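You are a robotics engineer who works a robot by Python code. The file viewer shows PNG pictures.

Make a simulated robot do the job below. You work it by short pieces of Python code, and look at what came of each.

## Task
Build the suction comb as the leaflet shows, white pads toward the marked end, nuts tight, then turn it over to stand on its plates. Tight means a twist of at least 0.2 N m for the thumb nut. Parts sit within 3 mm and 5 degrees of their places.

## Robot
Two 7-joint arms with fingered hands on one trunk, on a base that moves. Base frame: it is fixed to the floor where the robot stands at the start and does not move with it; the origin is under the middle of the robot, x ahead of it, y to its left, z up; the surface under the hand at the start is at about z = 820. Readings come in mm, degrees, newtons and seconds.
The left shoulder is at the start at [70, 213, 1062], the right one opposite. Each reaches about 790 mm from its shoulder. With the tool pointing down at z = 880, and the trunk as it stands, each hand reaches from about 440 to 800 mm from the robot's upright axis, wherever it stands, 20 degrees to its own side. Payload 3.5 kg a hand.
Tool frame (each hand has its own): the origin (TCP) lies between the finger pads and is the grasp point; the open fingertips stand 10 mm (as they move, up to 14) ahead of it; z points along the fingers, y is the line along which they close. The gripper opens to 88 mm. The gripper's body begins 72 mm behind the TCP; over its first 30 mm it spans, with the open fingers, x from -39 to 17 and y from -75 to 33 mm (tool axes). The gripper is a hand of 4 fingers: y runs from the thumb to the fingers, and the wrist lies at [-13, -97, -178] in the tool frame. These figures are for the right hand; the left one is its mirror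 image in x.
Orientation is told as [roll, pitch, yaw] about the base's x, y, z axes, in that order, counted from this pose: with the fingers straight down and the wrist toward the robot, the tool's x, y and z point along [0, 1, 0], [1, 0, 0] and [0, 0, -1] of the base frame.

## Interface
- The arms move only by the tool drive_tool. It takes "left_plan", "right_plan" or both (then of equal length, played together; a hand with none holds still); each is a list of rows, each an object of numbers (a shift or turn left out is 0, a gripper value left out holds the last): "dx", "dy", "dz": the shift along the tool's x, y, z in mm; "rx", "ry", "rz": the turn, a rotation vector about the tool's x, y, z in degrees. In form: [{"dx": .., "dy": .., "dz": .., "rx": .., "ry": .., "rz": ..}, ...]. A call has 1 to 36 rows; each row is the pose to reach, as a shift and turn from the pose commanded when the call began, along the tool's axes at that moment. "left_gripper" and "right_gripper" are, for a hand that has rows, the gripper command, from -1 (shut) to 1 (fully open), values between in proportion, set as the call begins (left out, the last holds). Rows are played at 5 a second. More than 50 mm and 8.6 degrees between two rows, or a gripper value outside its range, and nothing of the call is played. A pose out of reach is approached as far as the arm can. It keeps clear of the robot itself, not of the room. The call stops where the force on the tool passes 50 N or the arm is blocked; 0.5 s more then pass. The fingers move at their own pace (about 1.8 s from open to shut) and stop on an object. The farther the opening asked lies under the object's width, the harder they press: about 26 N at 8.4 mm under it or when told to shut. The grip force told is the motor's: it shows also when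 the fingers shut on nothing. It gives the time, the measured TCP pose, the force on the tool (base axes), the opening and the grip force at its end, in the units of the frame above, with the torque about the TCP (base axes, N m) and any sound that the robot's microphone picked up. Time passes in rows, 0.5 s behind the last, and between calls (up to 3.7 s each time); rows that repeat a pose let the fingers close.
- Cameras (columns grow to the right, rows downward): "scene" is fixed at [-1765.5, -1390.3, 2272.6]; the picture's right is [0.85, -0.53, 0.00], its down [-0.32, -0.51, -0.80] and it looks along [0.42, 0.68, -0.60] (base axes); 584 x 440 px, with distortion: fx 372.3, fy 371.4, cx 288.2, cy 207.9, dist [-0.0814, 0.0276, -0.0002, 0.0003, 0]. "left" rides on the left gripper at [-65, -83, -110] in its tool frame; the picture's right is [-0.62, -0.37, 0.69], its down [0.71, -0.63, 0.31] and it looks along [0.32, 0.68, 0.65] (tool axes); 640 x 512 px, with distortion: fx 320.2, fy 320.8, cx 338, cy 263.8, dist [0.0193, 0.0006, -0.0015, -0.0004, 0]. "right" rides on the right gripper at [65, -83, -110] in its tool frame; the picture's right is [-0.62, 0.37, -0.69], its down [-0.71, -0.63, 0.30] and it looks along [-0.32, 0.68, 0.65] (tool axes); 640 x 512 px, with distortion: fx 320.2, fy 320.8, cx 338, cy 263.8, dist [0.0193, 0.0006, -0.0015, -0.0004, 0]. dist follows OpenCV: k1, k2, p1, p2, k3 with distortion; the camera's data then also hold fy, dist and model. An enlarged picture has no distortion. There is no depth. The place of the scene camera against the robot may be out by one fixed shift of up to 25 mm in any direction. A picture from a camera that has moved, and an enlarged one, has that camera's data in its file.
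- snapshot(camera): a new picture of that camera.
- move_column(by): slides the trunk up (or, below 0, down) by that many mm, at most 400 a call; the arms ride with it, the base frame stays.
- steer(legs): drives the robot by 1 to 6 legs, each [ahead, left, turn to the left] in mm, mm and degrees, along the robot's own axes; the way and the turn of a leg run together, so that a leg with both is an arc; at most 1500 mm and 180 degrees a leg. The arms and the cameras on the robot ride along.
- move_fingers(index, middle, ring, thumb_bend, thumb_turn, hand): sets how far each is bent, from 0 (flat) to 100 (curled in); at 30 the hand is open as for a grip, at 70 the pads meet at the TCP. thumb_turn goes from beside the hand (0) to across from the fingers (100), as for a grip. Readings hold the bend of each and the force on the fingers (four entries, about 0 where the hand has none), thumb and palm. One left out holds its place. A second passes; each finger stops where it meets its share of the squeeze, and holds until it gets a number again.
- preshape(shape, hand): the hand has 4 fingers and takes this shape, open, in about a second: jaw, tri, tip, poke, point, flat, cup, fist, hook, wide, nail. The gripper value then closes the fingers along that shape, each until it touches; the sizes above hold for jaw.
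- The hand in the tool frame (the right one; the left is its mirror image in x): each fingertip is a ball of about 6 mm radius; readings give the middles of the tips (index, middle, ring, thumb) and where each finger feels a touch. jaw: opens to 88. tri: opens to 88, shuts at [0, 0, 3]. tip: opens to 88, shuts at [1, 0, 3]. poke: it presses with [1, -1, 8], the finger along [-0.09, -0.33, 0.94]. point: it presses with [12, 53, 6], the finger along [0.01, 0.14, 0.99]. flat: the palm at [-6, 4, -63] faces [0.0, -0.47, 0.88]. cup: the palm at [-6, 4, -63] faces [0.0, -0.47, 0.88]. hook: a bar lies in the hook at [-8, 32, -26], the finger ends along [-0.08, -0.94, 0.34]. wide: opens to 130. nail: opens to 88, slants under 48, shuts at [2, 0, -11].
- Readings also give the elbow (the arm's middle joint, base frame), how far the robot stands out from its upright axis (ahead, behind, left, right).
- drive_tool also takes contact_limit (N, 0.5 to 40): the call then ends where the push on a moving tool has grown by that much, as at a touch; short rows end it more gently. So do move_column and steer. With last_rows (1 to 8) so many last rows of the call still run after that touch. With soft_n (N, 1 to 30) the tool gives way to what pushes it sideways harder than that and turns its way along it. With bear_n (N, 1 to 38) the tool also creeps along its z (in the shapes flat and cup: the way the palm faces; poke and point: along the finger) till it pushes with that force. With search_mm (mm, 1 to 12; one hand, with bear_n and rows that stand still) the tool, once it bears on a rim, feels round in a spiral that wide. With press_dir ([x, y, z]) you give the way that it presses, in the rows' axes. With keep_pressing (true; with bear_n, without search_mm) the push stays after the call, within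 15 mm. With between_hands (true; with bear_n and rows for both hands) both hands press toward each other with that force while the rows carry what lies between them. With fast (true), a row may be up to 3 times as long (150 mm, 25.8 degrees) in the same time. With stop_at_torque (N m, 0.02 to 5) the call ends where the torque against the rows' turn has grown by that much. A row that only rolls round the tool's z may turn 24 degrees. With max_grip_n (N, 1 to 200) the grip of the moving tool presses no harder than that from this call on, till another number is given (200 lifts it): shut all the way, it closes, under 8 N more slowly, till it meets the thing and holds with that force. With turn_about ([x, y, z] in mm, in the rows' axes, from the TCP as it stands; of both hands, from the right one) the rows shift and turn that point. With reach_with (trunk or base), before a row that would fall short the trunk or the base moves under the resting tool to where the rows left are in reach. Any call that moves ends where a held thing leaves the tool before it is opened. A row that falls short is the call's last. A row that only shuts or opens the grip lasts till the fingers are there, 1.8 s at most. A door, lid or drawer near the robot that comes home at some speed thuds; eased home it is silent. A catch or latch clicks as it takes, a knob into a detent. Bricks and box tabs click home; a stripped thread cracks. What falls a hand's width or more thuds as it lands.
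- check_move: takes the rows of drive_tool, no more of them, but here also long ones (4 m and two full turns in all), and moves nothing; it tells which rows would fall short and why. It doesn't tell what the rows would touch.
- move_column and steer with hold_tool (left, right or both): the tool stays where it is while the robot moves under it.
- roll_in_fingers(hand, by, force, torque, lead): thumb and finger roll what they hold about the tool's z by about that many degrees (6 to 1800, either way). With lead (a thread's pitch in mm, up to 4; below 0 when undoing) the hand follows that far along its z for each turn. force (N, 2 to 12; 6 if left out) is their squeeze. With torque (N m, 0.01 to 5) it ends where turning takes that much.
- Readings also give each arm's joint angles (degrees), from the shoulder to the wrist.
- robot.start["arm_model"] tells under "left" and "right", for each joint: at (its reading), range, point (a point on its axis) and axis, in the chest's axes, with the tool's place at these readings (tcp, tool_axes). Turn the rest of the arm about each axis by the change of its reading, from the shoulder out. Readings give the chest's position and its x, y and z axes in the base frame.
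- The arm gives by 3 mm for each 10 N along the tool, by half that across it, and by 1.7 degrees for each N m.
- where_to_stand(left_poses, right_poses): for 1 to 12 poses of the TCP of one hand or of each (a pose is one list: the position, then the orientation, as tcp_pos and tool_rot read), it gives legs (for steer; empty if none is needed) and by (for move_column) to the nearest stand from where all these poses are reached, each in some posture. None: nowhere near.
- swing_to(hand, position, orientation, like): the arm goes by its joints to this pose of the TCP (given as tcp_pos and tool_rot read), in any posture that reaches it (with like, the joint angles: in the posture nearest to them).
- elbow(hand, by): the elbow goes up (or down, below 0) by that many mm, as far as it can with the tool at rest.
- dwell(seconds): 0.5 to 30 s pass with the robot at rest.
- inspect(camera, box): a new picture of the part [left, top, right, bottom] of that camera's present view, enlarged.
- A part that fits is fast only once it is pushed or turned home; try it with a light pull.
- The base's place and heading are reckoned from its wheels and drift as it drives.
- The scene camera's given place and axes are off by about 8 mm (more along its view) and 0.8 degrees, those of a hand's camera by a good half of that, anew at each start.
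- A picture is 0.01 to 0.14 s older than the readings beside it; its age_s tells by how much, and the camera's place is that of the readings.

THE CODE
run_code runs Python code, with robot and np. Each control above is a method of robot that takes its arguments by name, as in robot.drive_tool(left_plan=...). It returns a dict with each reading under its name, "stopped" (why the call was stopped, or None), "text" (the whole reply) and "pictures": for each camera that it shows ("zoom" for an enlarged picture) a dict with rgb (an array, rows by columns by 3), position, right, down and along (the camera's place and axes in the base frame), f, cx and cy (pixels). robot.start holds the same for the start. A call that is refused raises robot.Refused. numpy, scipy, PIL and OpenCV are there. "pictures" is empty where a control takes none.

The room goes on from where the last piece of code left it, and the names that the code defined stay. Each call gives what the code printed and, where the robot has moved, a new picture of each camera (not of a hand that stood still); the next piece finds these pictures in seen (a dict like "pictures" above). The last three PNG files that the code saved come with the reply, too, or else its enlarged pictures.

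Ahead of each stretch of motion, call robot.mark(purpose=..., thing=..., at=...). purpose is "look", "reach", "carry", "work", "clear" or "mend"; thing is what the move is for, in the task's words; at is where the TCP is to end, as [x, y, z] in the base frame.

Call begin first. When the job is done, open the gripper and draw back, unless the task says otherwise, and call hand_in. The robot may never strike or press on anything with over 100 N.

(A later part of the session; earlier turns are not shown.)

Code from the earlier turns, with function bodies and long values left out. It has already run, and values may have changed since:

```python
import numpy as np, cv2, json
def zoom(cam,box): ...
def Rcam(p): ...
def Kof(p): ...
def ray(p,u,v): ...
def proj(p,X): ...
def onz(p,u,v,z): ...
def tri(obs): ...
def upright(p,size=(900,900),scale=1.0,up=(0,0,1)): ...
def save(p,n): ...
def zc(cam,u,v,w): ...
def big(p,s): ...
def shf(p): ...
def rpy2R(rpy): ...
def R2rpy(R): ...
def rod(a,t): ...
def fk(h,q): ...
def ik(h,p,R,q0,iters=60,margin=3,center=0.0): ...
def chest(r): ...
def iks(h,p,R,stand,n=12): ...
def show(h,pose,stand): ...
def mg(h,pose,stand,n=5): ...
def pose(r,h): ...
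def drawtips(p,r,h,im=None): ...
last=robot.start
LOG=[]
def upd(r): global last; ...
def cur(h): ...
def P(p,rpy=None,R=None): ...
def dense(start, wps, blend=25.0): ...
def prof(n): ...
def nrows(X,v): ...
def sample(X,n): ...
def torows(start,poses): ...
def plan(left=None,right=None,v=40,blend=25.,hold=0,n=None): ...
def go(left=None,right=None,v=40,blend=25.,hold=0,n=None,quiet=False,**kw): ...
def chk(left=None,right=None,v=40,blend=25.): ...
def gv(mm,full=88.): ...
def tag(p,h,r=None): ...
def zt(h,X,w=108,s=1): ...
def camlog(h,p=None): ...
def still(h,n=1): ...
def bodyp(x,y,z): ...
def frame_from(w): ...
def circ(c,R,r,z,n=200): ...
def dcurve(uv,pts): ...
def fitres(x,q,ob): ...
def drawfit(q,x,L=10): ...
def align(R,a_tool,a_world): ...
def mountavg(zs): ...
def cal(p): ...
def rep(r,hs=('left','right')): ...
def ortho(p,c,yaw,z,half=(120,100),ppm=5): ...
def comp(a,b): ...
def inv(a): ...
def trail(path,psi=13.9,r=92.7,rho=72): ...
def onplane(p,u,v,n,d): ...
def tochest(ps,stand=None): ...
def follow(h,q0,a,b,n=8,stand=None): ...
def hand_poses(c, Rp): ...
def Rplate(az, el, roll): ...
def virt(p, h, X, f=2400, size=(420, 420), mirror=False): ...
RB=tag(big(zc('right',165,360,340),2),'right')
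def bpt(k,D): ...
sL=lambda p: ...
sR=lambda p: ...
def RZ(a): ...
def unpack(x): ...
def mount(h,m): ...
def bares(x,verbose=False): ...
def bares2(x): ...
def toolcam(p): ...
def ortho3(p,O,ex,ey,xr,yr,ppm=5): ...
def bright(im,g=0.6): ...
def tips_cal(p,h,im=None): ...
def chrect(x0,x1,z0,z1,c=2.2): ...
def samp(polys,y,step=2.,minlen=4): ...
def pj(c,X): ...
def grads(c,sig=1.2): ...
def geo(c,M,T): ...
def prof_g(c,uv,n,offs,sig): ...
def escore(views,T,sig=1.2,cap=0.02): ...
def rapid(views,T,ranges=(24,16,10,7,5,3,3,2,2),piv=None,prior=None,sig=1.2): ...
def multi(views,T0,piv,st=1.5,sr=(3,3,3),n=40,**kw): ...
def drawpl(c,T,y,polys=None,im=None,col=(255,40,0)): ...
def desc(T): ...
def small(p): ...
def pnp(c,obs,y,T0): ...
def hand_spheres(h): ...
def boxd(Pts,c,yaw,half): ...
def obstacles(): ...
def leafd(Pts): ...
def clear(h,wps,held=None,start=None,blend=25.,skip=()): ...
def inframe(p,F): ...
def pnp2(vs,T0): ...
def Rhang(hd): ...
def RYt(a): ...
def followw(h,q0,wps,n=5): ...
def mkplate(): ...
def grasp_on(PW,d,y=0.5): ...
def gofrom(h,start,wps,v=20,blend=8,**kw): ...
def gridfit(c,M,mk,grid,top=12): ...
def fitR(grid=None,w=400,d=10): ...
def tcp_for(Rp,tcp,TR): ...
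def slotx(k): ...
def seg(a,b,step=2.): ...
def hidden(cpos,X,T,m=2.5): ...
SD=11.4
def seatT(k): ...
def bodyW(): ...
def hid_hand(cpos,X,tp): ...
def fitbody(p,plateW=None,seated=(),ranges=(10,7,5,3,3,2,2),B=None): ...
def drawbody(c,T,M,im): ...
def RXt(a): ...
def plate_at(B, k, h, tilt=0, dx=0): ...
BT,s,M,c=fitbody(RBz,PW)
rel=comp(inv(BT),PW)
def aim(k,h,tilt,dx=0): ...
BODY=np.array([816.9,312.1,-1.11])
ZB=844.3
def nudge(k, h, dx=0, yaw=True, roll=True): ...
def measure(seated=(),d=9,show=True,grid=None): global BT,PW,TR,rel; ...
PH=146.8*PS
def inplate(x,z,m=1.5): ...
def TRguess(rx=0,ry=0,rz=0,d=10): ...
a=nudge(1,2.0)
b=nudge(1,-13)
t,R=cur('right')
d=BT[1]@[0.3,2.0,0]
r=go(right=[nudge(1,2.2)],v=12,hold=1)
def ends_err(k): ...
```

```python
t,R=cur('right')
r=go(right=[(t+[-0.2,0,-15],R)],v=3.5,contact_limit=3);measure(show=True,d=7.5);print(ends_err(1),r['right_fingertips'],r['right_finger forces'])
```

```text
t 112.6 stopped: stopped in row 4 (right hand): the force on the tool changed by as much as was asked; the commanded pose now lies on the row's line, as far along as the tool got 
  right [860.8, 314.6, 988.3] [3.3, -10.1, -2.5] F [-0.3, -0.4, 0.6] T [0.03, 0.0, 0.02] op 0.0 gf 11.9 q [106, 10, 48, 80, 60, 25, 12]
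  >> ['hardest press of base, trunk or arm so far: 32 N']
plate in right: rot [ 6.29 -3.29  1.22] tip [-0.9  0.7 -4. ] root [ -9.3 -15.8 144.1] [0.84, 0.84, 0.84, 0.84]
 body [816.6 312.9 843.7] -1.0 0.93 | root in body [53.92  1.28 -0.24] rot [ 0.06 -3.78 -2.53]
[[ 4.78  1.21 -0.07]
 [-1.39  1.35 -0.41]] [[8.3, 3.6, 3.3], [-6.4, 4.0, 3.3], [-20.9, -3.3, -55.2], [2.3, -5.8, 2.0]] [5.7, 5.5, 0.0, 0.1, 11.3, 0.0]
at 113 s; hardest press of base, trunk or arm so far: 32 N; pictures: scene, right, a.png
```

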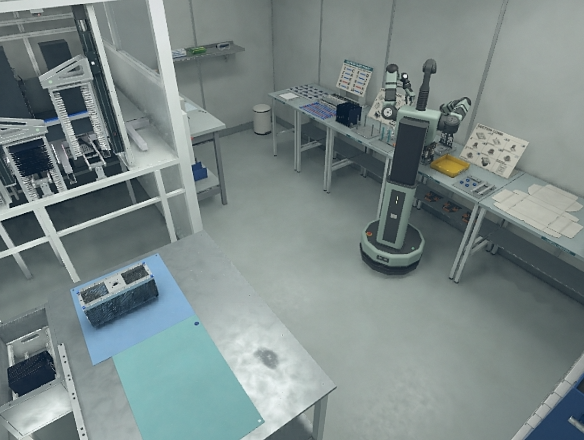

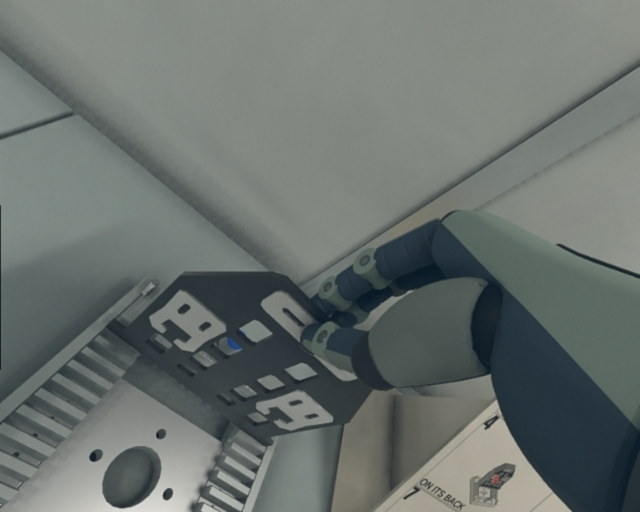

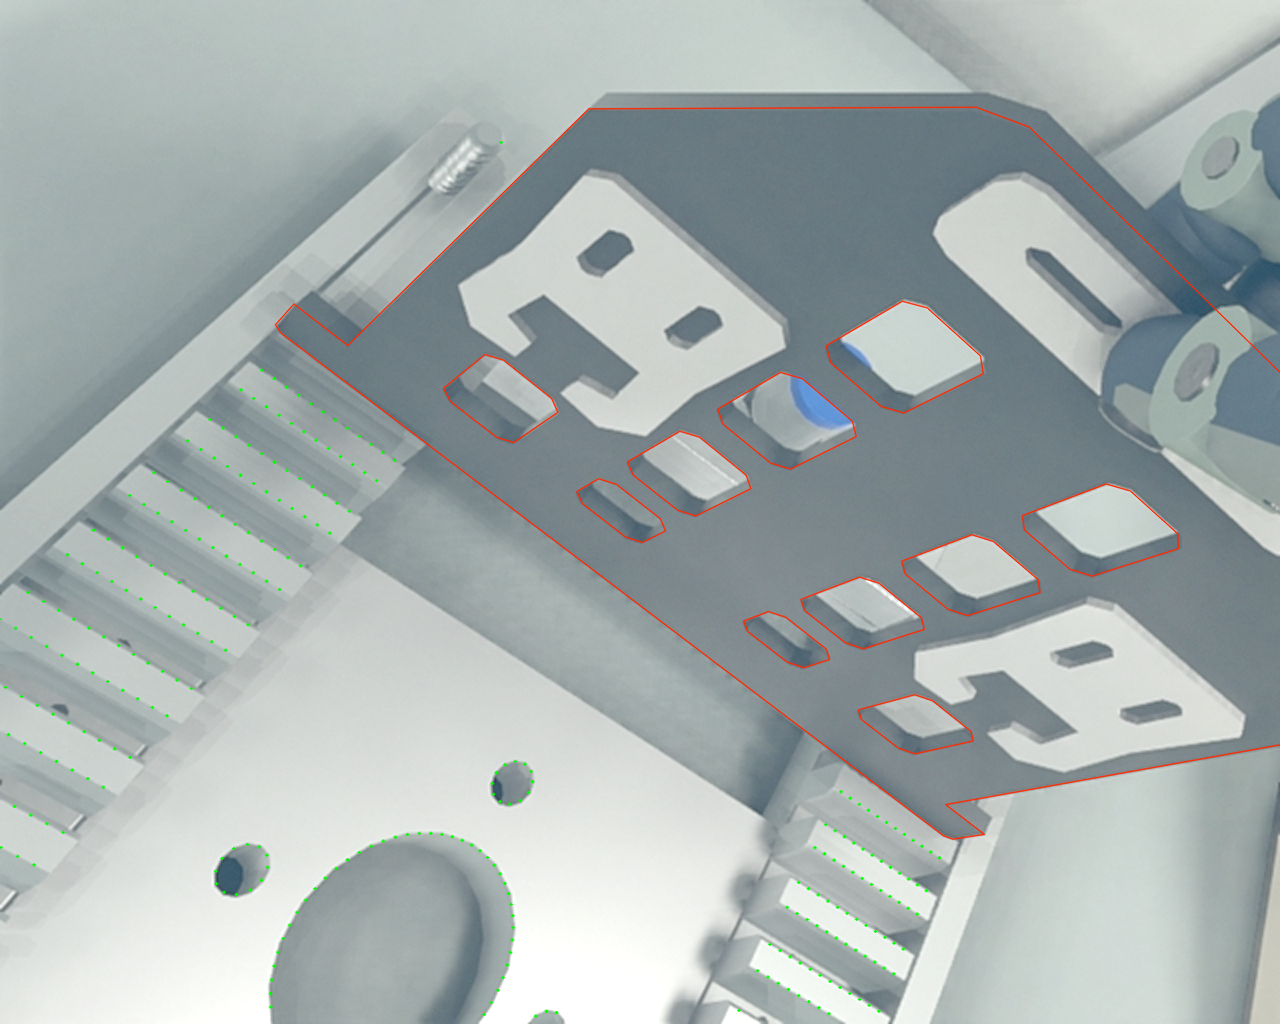

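```python
pf=cal(tag(robot.snapshot(camera='right')['pictures']['right'],'right'));print(inv(BT)[1]@(pf['position']-BT[0]))
ims=[]
for X in([-12,58,-5],[10,-58,-5]):
    u=proj(pf,BT[0]+BT[1]@X);p=big(tag(zc('right',*u,107),'right'),2);ims.append(bright(p['rgb'],.9))
save(ims[0],'a.png');save(ims[1],'b.png')
save(bright(ortho(cal(RB),bodyW()[0]+bodyW()[1]@[-35,58,0],BODY[2],ZB,(25,20),24),.9),'c.png')
```

```text
[-52.81  64.48 240.33]
at 113 s; hardest press of base, trunk or arm so far: 32 N; pictures: a.png, b.png, c.png
```

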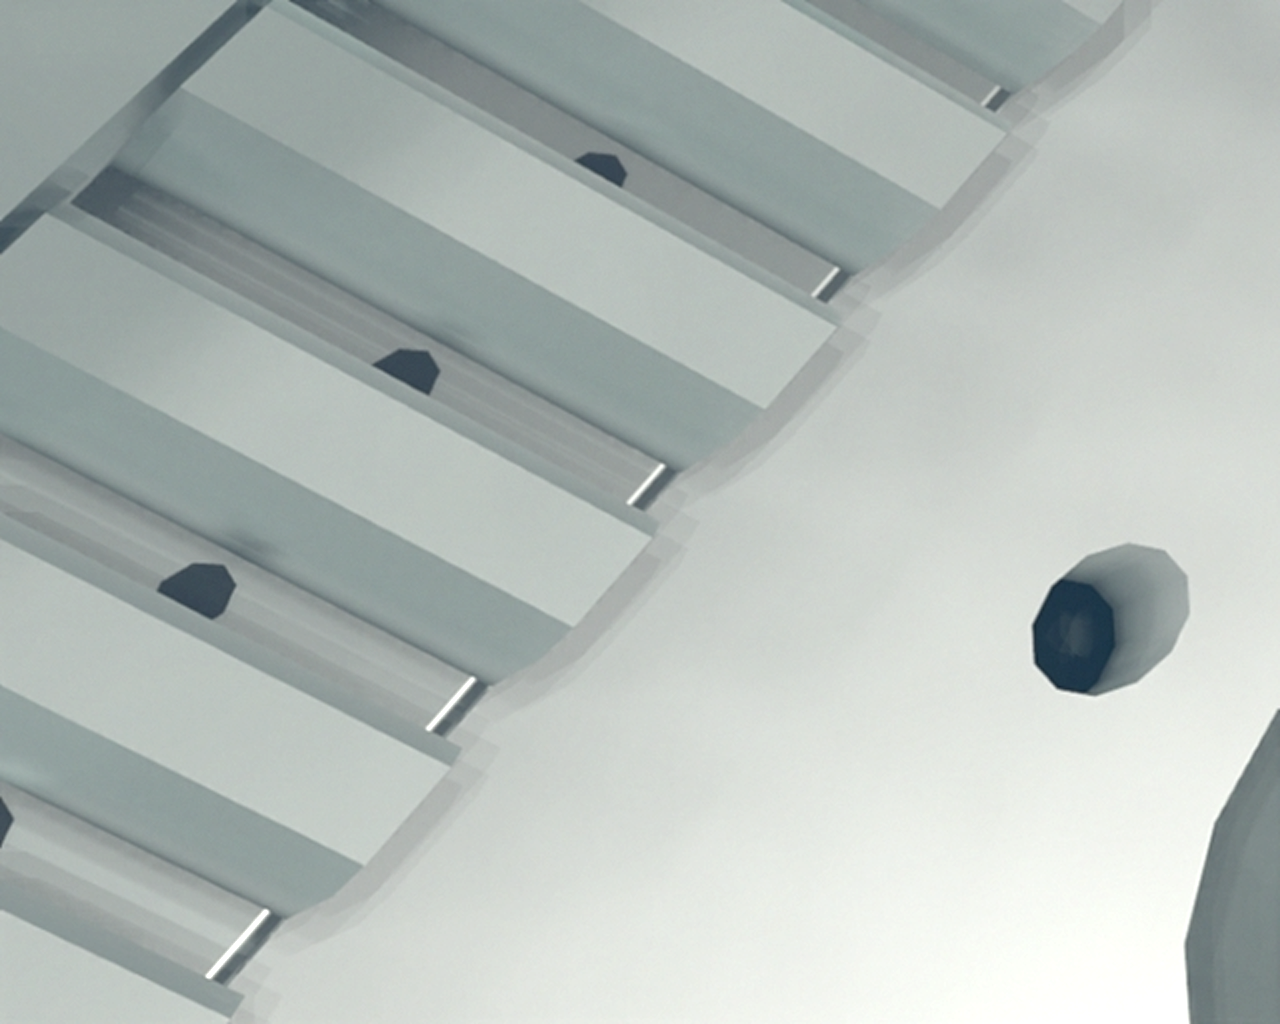

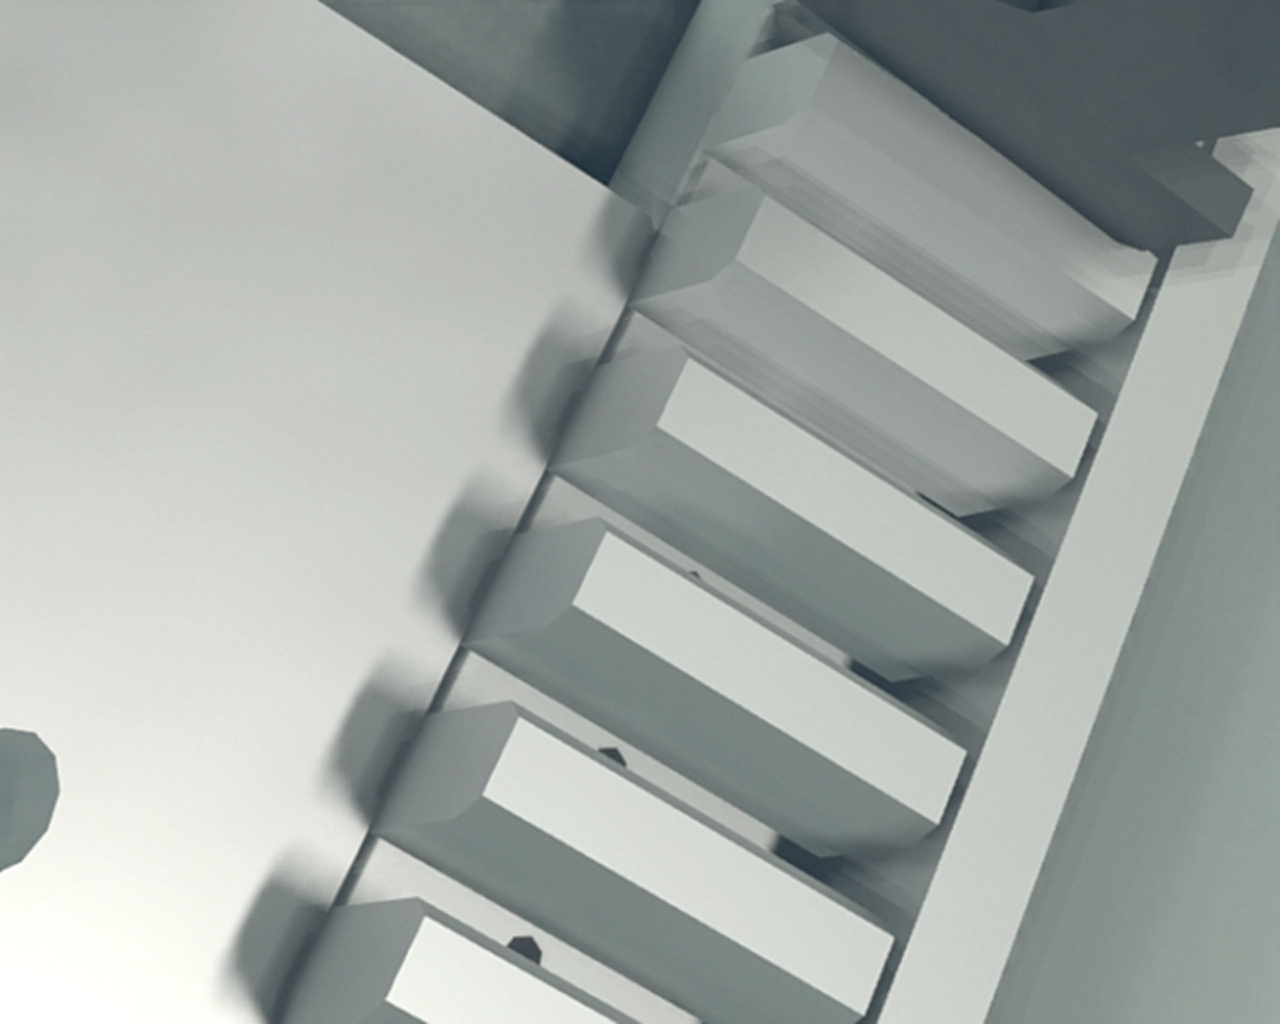

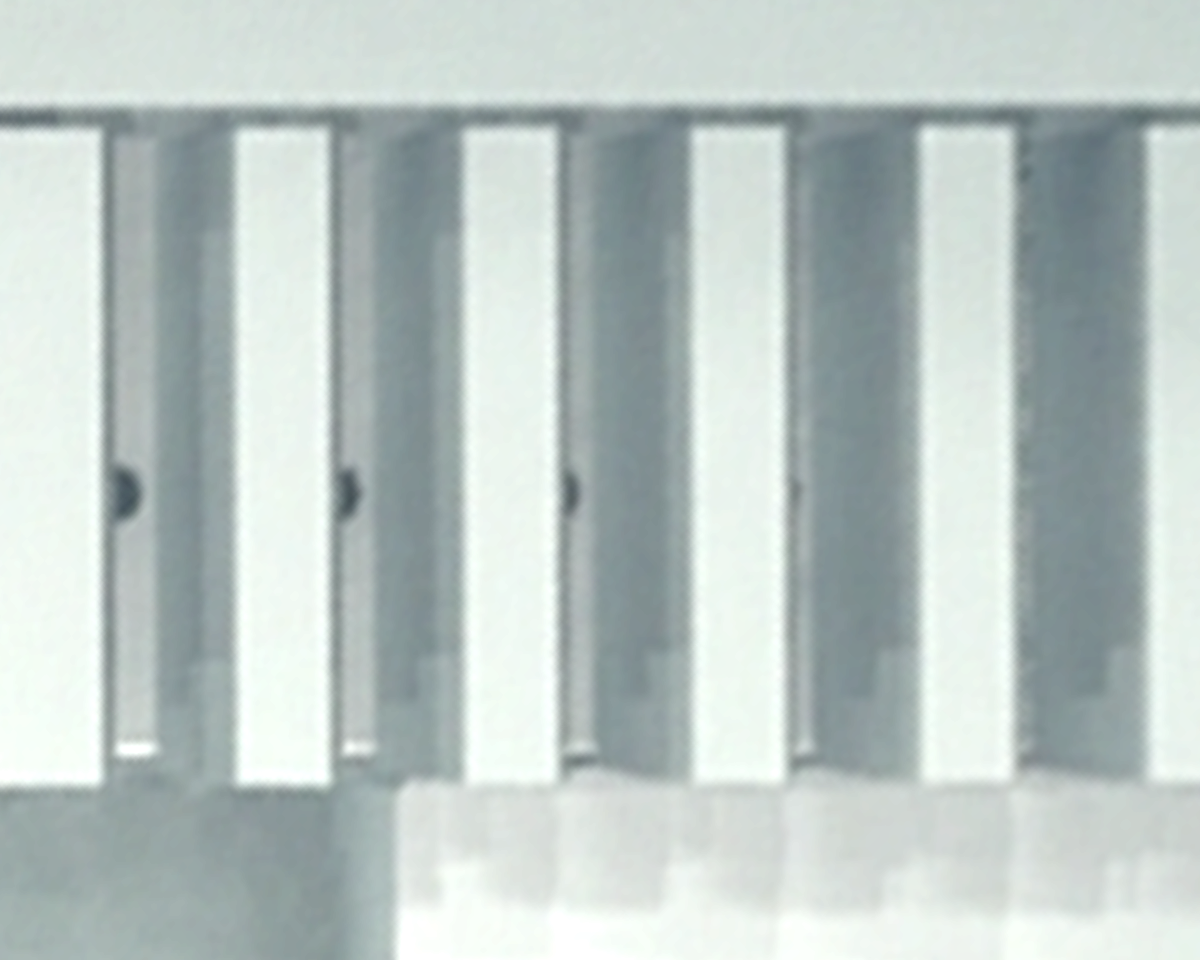

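```python
import inspect as _ins
p=robot.snapshot(camera='right')['pictures']['right']; save(p,'a.png')
p=robot.snapshot(camera='scene')['pictures']['scene']; save(zc('scene',330,200,200),'b.png')
```

```text
at 113 s; hardest press of base, trunk or arm so far: 32 N; pictures: a.png, b.png
```

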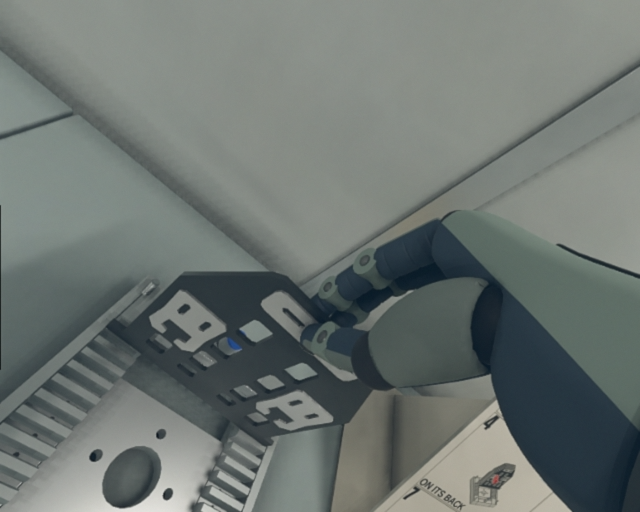

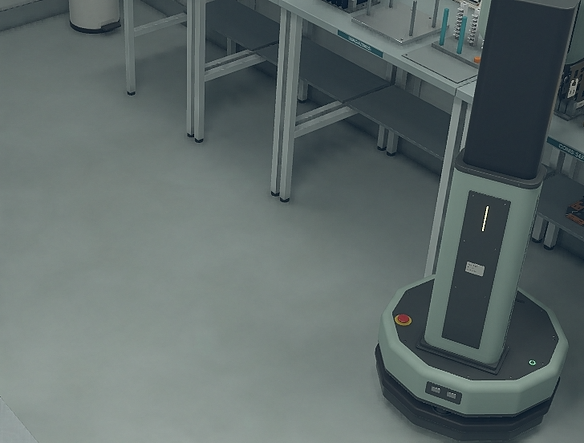

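```python
s=measure(d=7.5)
print(ends_err(1))
for sg,n in((1,'b.png'),(-1,'c.png')):
    X=BT[0]+BT[1]@[slotx(1),sg*62,0]
    z=zt('right',X,107,1.5); save(bright(z['rgb']),n)
```

```text
plate in right: rot [ 6.28 -3.29  1.21] tip [-0.9  0.7 -4. ] root [ -9.3 -15.8 144. ] [0.85, 0.85, 0.85, 0.85]
 body [816.6 312.9 843.7] -1.0 0.93 | root in body [53.92  1.28 -0.21] rot [ 0.05 -3.79 -2.52]
[[ 4.77  1.21 -0.04]
 [-1.38  1.34 -0.37]]
at 113 s; hardest press of base, trunk or arm so far: 32 N; pictures: a.png, b.png, c.png
```

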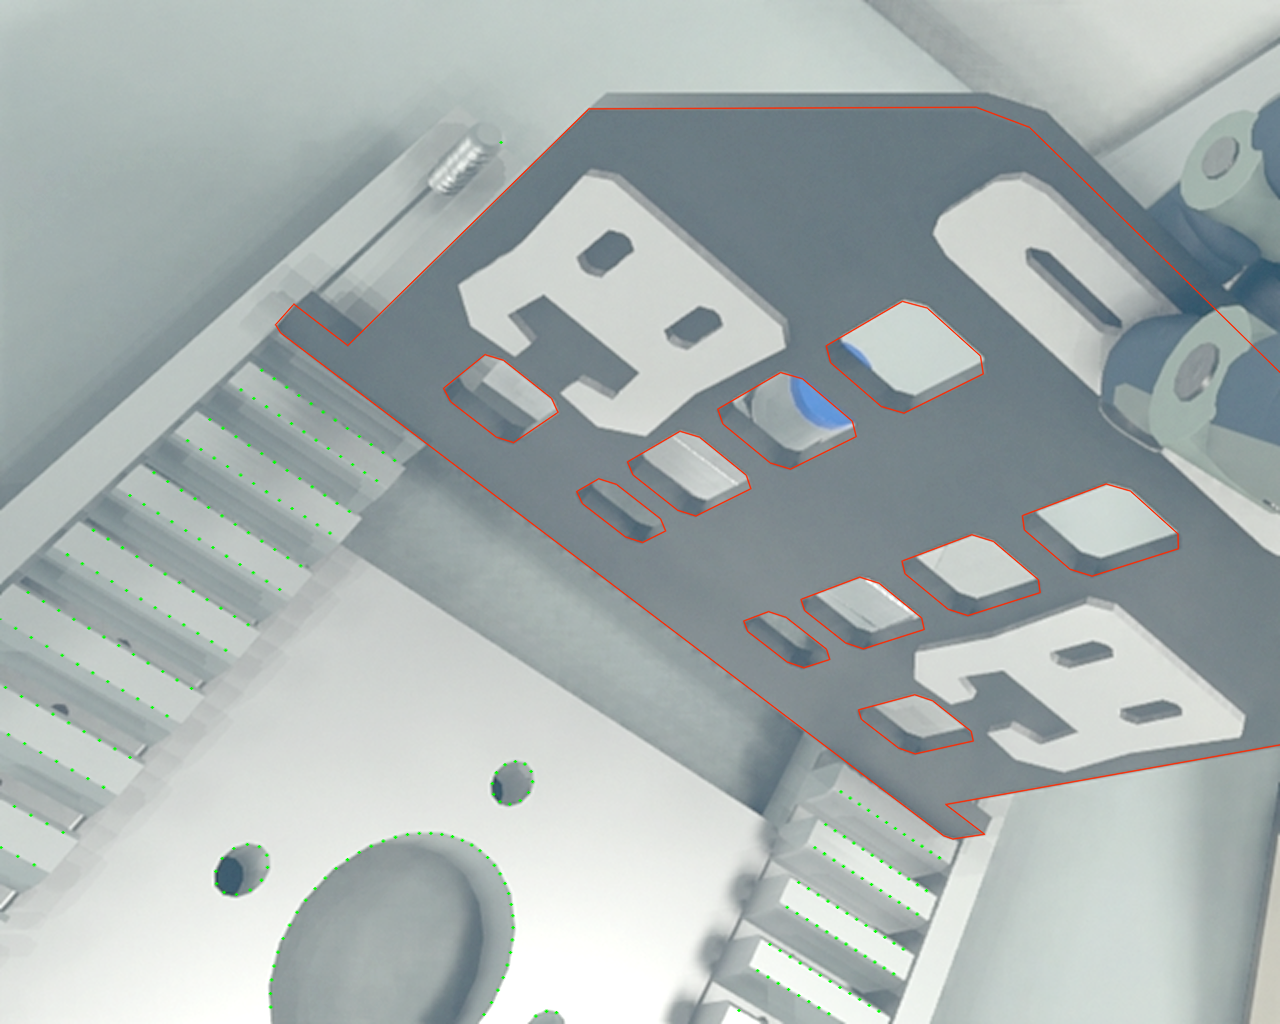

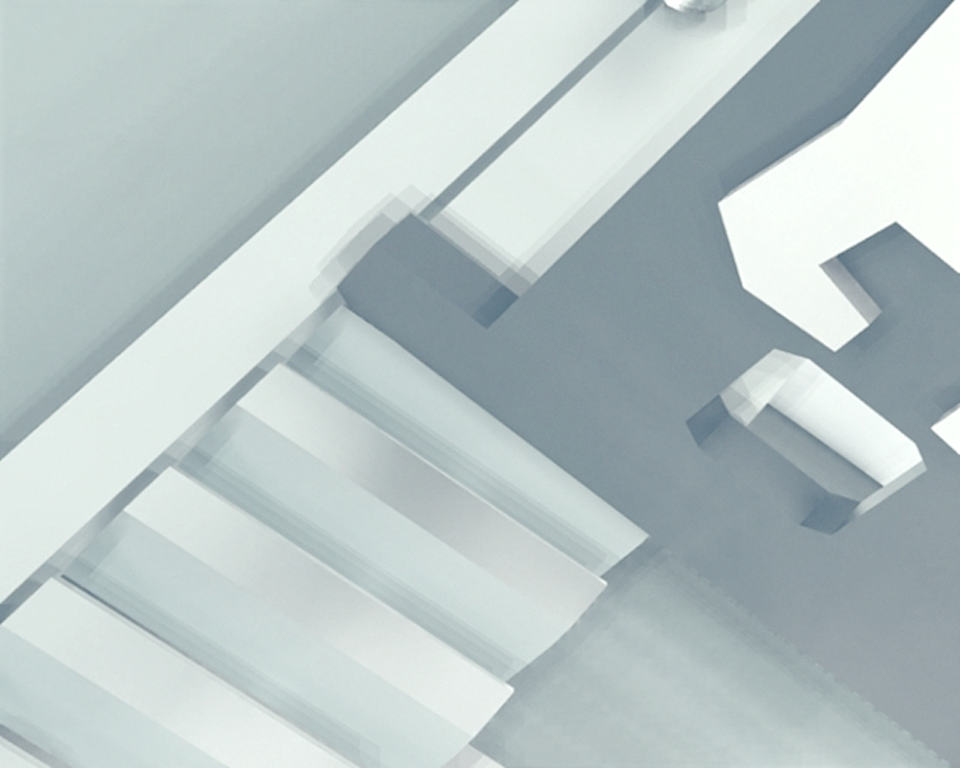

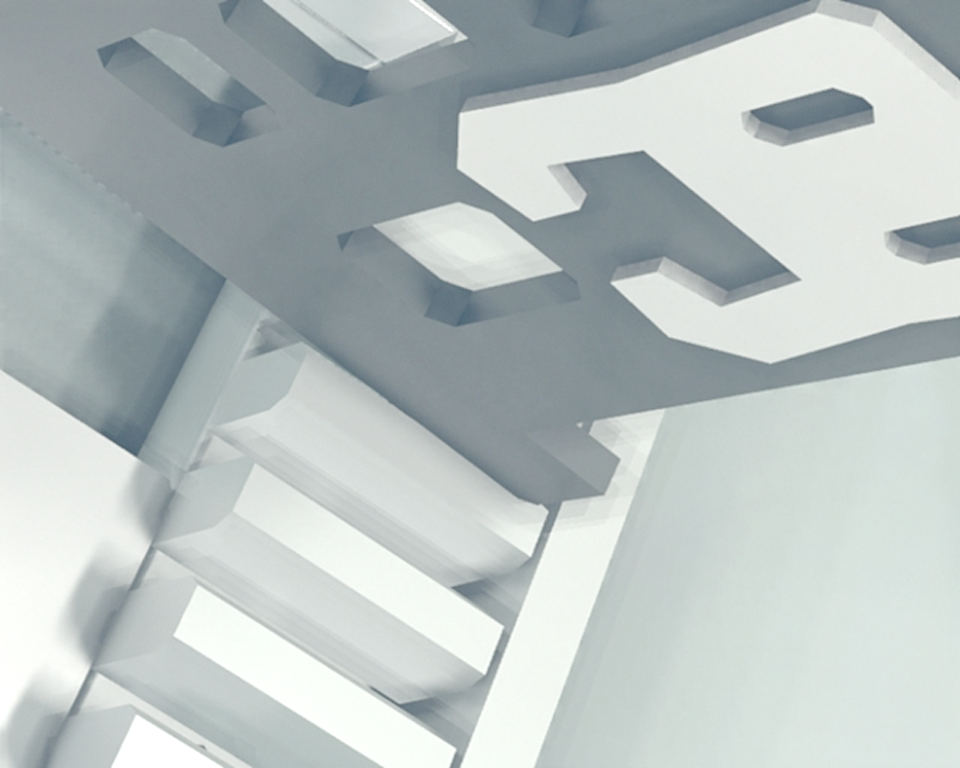

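```python
for r in LOG[-14:]:
    print(r['time_s'],r['right_tcp_pos'],r['right_tool_rot'],r['right_wrist_force'],r['right_opening'],r['right_finger_force'],r['stopped'], r['right_fingertips'][0],r['right_fingertips'][1],r['right_fingertips'][3])
print(SD,PH)
p=tag(big(zc('right',110,395,107),1),'right')
c=inframe(p,BT);print('cam in body',c['position'])
im=ortho3(c,np.array([0,0,0.]),np.array([0,-1.,0]),np.array([-1.,0,0]),(-85,-35),(-65,0),ppm=16);save(bright(im),'a.png')
```

```text
87.9 [683.1, 357.1, 1270.0] [-179.7, -8.2, 58.6] [-0.5, 0.5, 0.6] 21.8 0.0 None [7.5, 16.9, 4.0] [-6.4, 16.7, 2.9] [0.3, -16.8, 1.7]
88.8 [681.4, 357.8, 1285.0] [-179.8, -7.7, 58.2] [0.1, 0.3, 0.3] 15.0 0.0 None [6.9, 12.0, 3.3] [-6.4, 12.8, 2.6] [0.8, -10.9, 2.3]
90.9 [683.5, 358.5, 1284.6] [-179.8, -7.7, 58.2] [-0.9, -0.5, 1.1] 0.0 11.9 None [7.0, 4.2, 2.9] [-6.6, 4.8, 3.3] [-0.1, -6.0, 1.5]
93.5 [684.0, 357.1, 1285.7] [-179.8, -7.7, 58.2] [0.0, 0.3, -0.1] 0.0 11.4 None [7.0, 4.2, 2.9] [-6.6, 4.8, 3.3] [-0.1, -6.0, 1.5]
94.5 [683.6, 357.5, 1285.0] [-179.8, -7.7, 58.2] [0.3, 0.6, -1.1] 0.0 12.1 None [7.3, 3.5, 2.4] [-7.7, 4.9, 2.6] [-0.1, -6.0, 1.5]
100.0 [759.4, 335.9, 1250.5] [88.5, 1.8, 37.7] [1.2, 0.0, -1.1] 0.1 12.2 None [7.5, 4.2, 2.6] [-7.1, 5.1, 3.1] [-0.1, -6.0, 1.5]
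105.2 [857.8, 310.6, 1004.4] [0.9, -8.0, -1.1] [-0.8, -1.1, -0.4] 0.0 11.7 None [8.3, 3.6, 3.3] [-7.1, 5.1, 3.1] [-0.1, -6.0, 1.5]
106.3 [857.0, 312.8, 988.1] [3.0, -10.0, -2.1] [0.9, -0.2, 0.5] 0.0 12.1 None [8.3, 3.6, 3.3] [-7.1, 5.1, 3.1] [-0.1, -6.0, 1.5]
106.9 [860.0, 312.9, 989.2] [3.5, -10.2, -3.7] [0.1, -1.7, 2.1] 0.0 12.4 None [8.3, 3.6, 3.3] [-7.1, 5.1, 3.1] [-0.1, -6.0, 1.5]
107.6 [860.1, 314.5, 992.8] [3.4, -10.3, -3.6] [0.6, -0.3, -1.5] 0.0 12.3 None [8.3, 3.6, 3.3] [-7.1, 5.1, 3.1] [-0.1, -6.0, 1.5]
109.4 [860.6, 313.1, 989.7] [3.5, -10.3, -4.1] [0.2, 1.5, 0.3] 0.0 12.5 stopped in row 6 (right hand): the force on the tool changed by as much as was asked; the commanded pose now lies on the row's line, as far along as the tool got [8.3, 3.6, 3.3] [-6.2, 5.6, 2.8] [0.7, -5.7, 2.4]
110.7 [860.7, 314.7, 994.8] [3.5, -10.3, -4.1] [0.2, 0.5, -0.4] 0.0 12.7 None [8.3, 3.6, 3.3] [-6.2, 5.6, 2.8] [0.7, -5.7, 2.4]
111.2 [860.9, 314.2, 991.9] [3.3, -10.1, -2.5] [0.7, 0.8, -0.5] 0.0 11.7 None [8.3, 3.6, 3.3] [-6.4, 4.0, 3.3] [0.7, -5.7, 2.4]
112.6 [860.8, 314.6, 988.3] [3.3, -10.1, -2.5] [-0.3, -0.4, 0.6] 0.0 11.9 stopped in row 4 (right hand): the force on the tool changed by as much as was asked; the commanded pose now lies on the row's line, as far along as the tool got [8.3, 3.6, 3.3] [-6.4, 4.0, 3.3] [2.3, -5.8, 2.0]
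11.4 149.19284000000002
cam in body [-52.8   64.5  240.34]
at 113 s; hardest press of base, trunk or arm so far: 32 N; pictures: a.png
```

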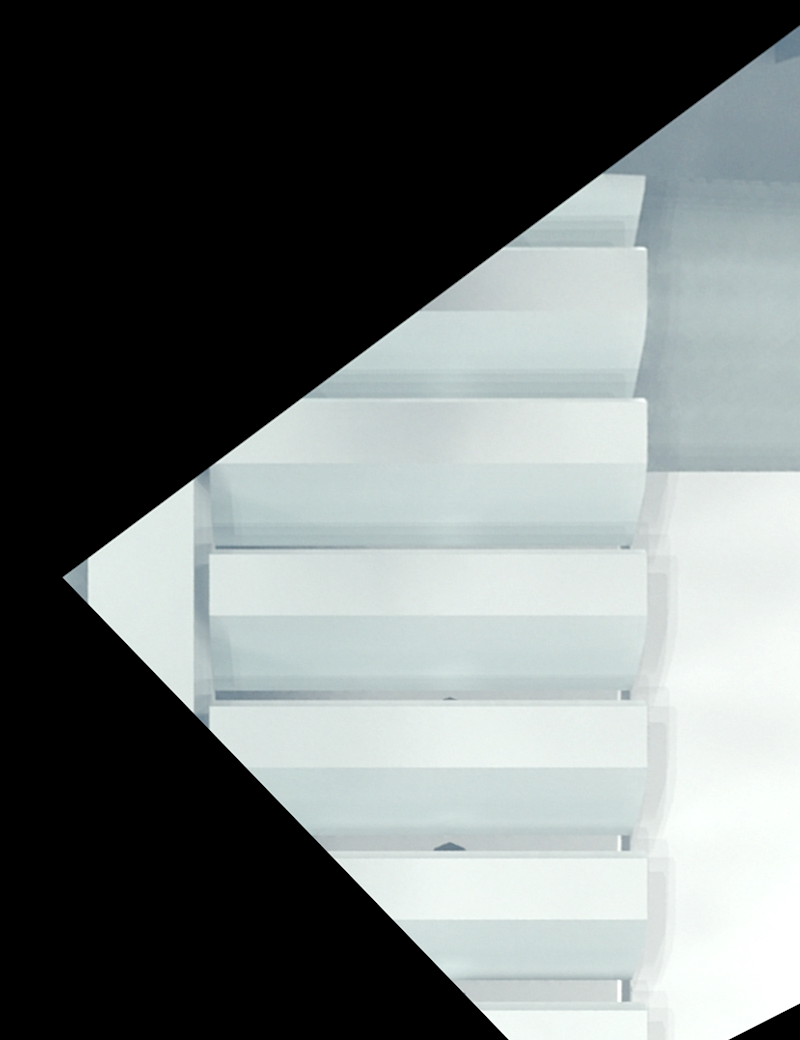

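```python
ims=[]
for sg in(1,-1):
    X=BT[0]+BT[1]@[slotx(1),sg*68,0]
    z=zt('right',X,107,1);c=inframe(z,BT)
    yr=(-84,-54) if sg>0 else (54,84)
    im=bright(ortho3(c,np.zeros(3),np.array([0,-1.,0]),np.array([-1.,0,0]),yr,(-70,-36),ppm=22)).copy()
    for y in range(yr[0],yr[1]): cv2.line(im,((y-yr[0])*22,0),((y-yr[0])*22,18 if y%5==0 else 8),(255,0,0),1); 
    for y in range(yr[0],yr[1]):
        if y%5==0: cv2.putText(im,str(-y),((y-yr[0])*22-10,32),0,.45,(255,0,0),1)
    for x in range(-70,-36):
        cv2.line(im,(0,(x+70)*22),(18 if x%5==0 else 8,(x+70)*22),(255,0,0),1)
        if x%5==0: cv2.putText(im,str(-x),(20,(x+70)*22+4),0,.45,(255,0,0),1)
    ims.append(im)
save(np.hstack(ims),'a.png')
```

```text
at 113 s; hardest press of base, trunk or arm so far: 32 N; pictures: a.png
```

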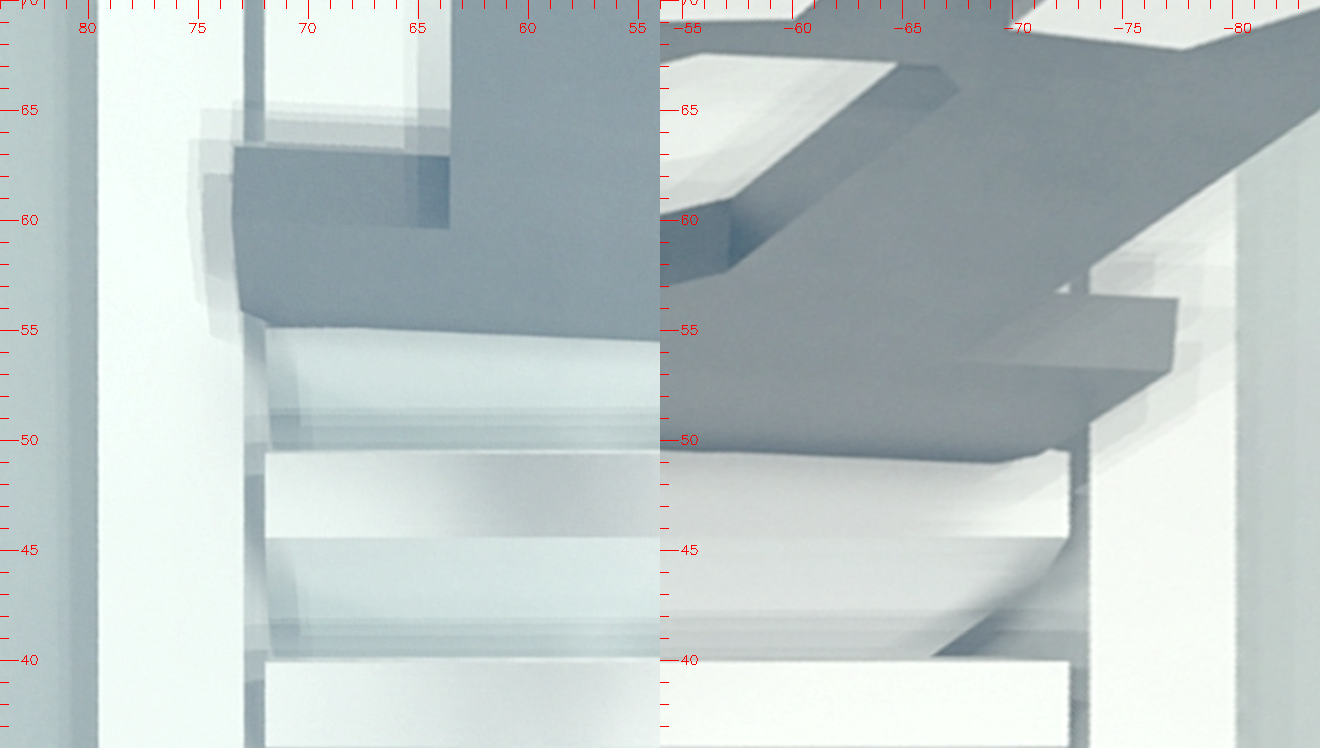

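```python
robot.mark(purpose='mend',thing='plate 1',at=[860,313,994])
t,R=cur('right')
go(right=[(t+[-0.5,-1,6.5],R)],n=2,hold=1)
measure(d=7.5);print(ends_err(1)); print(last['right_fingertips'])
```

```text
t 113.3 stopped: None 
  right [860.0, 312.9, 995.2] [3.3, -10.1, -2.7] F [0.7, -0.9, -1.2] T [0.01, 0.0, -0.03] op 0.0 gf 12.5 q [107, 11, 48, 81, 60, 25, 12]
  >> ['hardest press of base, trunk or arm so far: 32 N']
plate in right: rot [ 6.49 -3.86  1.43] tip [-0.8  0.7 -3.8] root [-10.6 -16.3 144.1] [0.85, 0.85, 0.85, 0.85]
 body [817.1 312.6 845.1] -1.18 0.95 | root in body [52.17 -1.4   5.06] rot [-0.5  -3.56 -2.81]
[[ 3.4  -1.48  4.56]
 [-3.5  -1.31  5.56]]
[[8.3, 3.6, 3.3], [-6.4, 4.0, 3.3], [-20.9, -3.3, -55.2], [2.3, -5.8, 2.0]]
at 113 s; hardest press of base, trunk or arm so far: 32 N; pictures: scene, right, a.png
```

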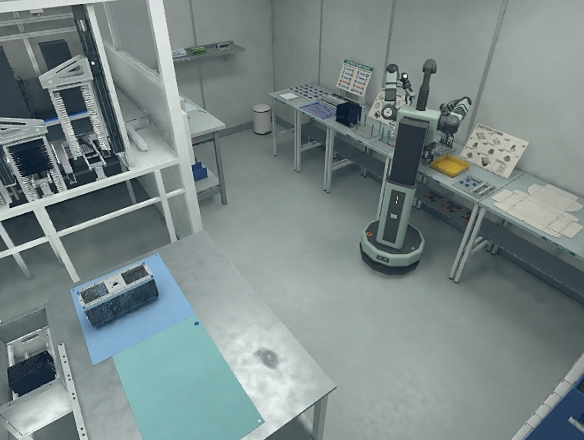

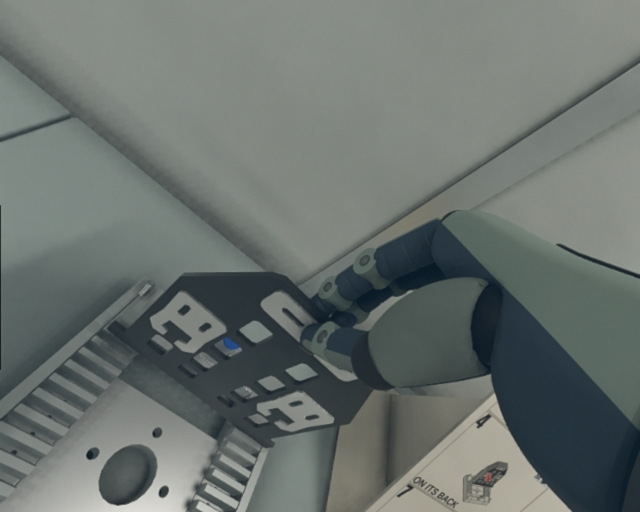

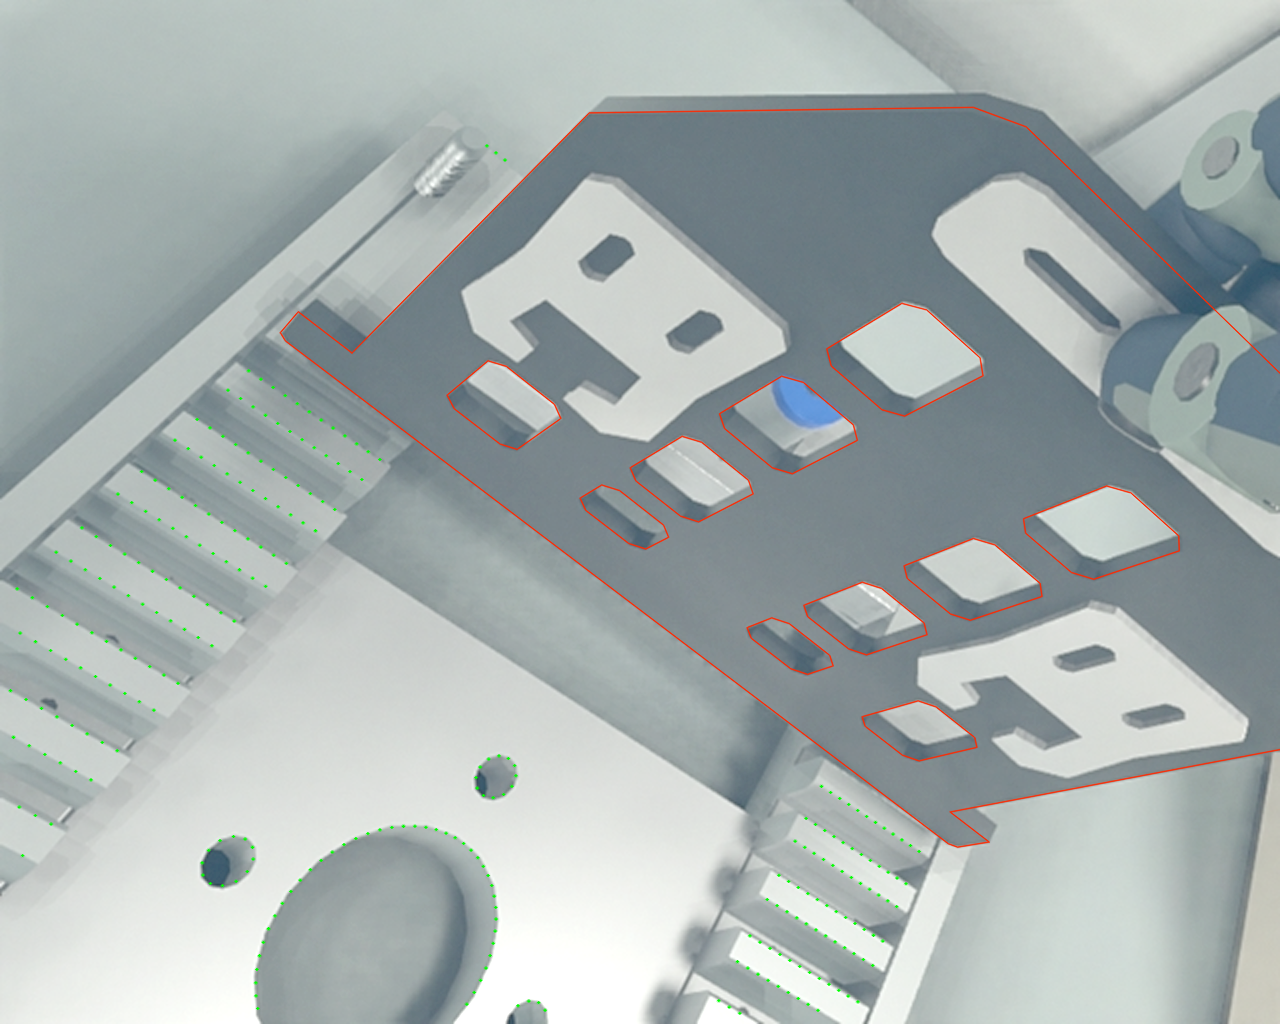

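```python
go(right=[nudge(1,2.0,0.1)],n=3,hold=1)
measure(d=7.5,show=False);print(ends_err(1)); print(last['right_fingertips'])
def endzoom(k,n='b.png',z0=0):
    ims=[]
    for sg in(1,-1):
        X=BT[0]+BT[1]@[slotx(k),sg*66,0]
        z=zt('right',X,107,1);c=inframe(z,BT)
        yr=(-82,-52) if sg>0 else (52,82);x0=int(round(-slotx(k)-16))
        im=bright(ortho3(c,np.array([0,0,z0]),np.array([0,-1.,0]),np.array([-1.,0,0]),yr,(x0,x0+28),ppm=16)).copy()
        for xx in(-2.8,2.8): v=int((-slotx(k)+xx-x0)*16);cv2.line(im,(0,v),(40,v),(255,0,0),1);cv2.line(im,(440,v),(480,v),(255,0,0),1)
        ims.append(im)
    save(np.hstack(ims),n)
endzoom(1)
```

```text
t 114.3 stopped: None 
  right [860.0, 312.6, 991.3] [3.7, -10.0, 0.3] F [0.1, -0.9, -0.2] T [-0.04, 0.01, 0.0] op 0.0 gf 12.1 q [108, 13, 48, 83, 57, 26, 9]
  >> ['hardest press of base, trunk or arm so far: 32 N']
plate in right: rot [ 6.46 -3.78  1.38] tip [-0.8  0.7 -3.9] root [-10.4 -16.2 144.1] [0.83, 0.83, 0.83, 0.83]
 body [817.4 312.7 844.3] -1.04 0.91 | root in body [51.72 -0.26  1.9 ] rot [ 0.07 -3.47  0.17]
[[-0.71 -0.26  1.97]
 [-0.29 -0.26  1.82]]
[[8.3, 3.6, 3.3], [-7.0, 4.2, 2.6], [-20.9, -3.3, -55.2], [2.3, -5.8, 2.0]]
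at 114 s; hardest press of base, trunk or arm so far: 32 N; pictures: scene, a.png, b.png
```

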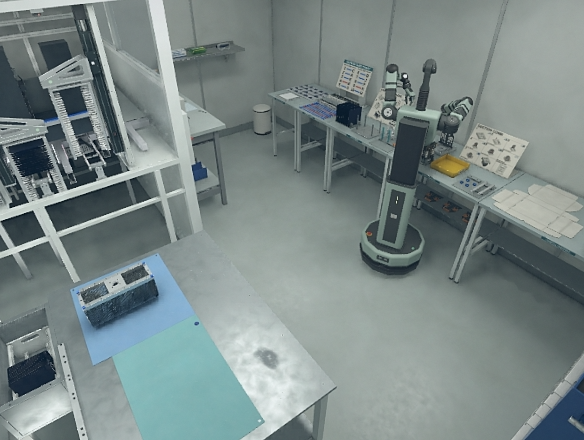

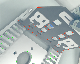

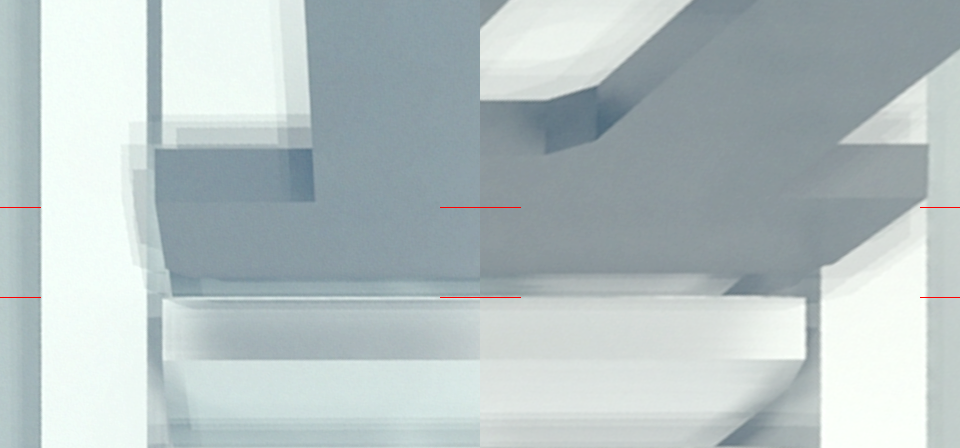

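```python
robot.mark(purpose='carry',thing='plate 1',at=[861,313,978])
a=nudge(1,1.2,0.25);b=nudge(1,-2.2,0.25)
go(right=[a,b],n=4,blend=0,hold=1)
measure(d=7.5,show=False);print(ends_err(1)); print(last['right_fingertips']);endzoom(1)
```

```text
t 115.5 stopped: None 
  right [859.5, 313.8, 986.2] [3.7, -10.1, 0.3] F [0.3, -0.3, -0.4] T [0.0, 0.01, 0.04] op 0.0 gf 12.2 q [107, 12, 47, 82, 56, 26, 9]
  >> ['hardest press of base, trunk or arm so far: 32 N']
plate in right: rot [ 6.32 -4.1   0.85] tip [-1.4  0.8 -3.9] root [-11.9 -15.7 144. ] [0.82, 0.82, 0.82, 0.82]
 body [816.4 312.5 844. ] -1.09 0.94 | root in body [52.99 -0.24 -2.81] rot [-0.29 -3.75  0.71]
[[-0.08 -0.25 -3.19]
 [ 1.62 -0.24 -2.43]]
[[8.3, 3.6, 3.3], [-8.2, 3.4, 3.2], [-20.9, -3.3, -55.2], [1.4, -6.0, 2.0]]
at 116 s; hardest press of base, trunk or arm so far: 32 N; pictures: scene, right, a.png, b.png
```

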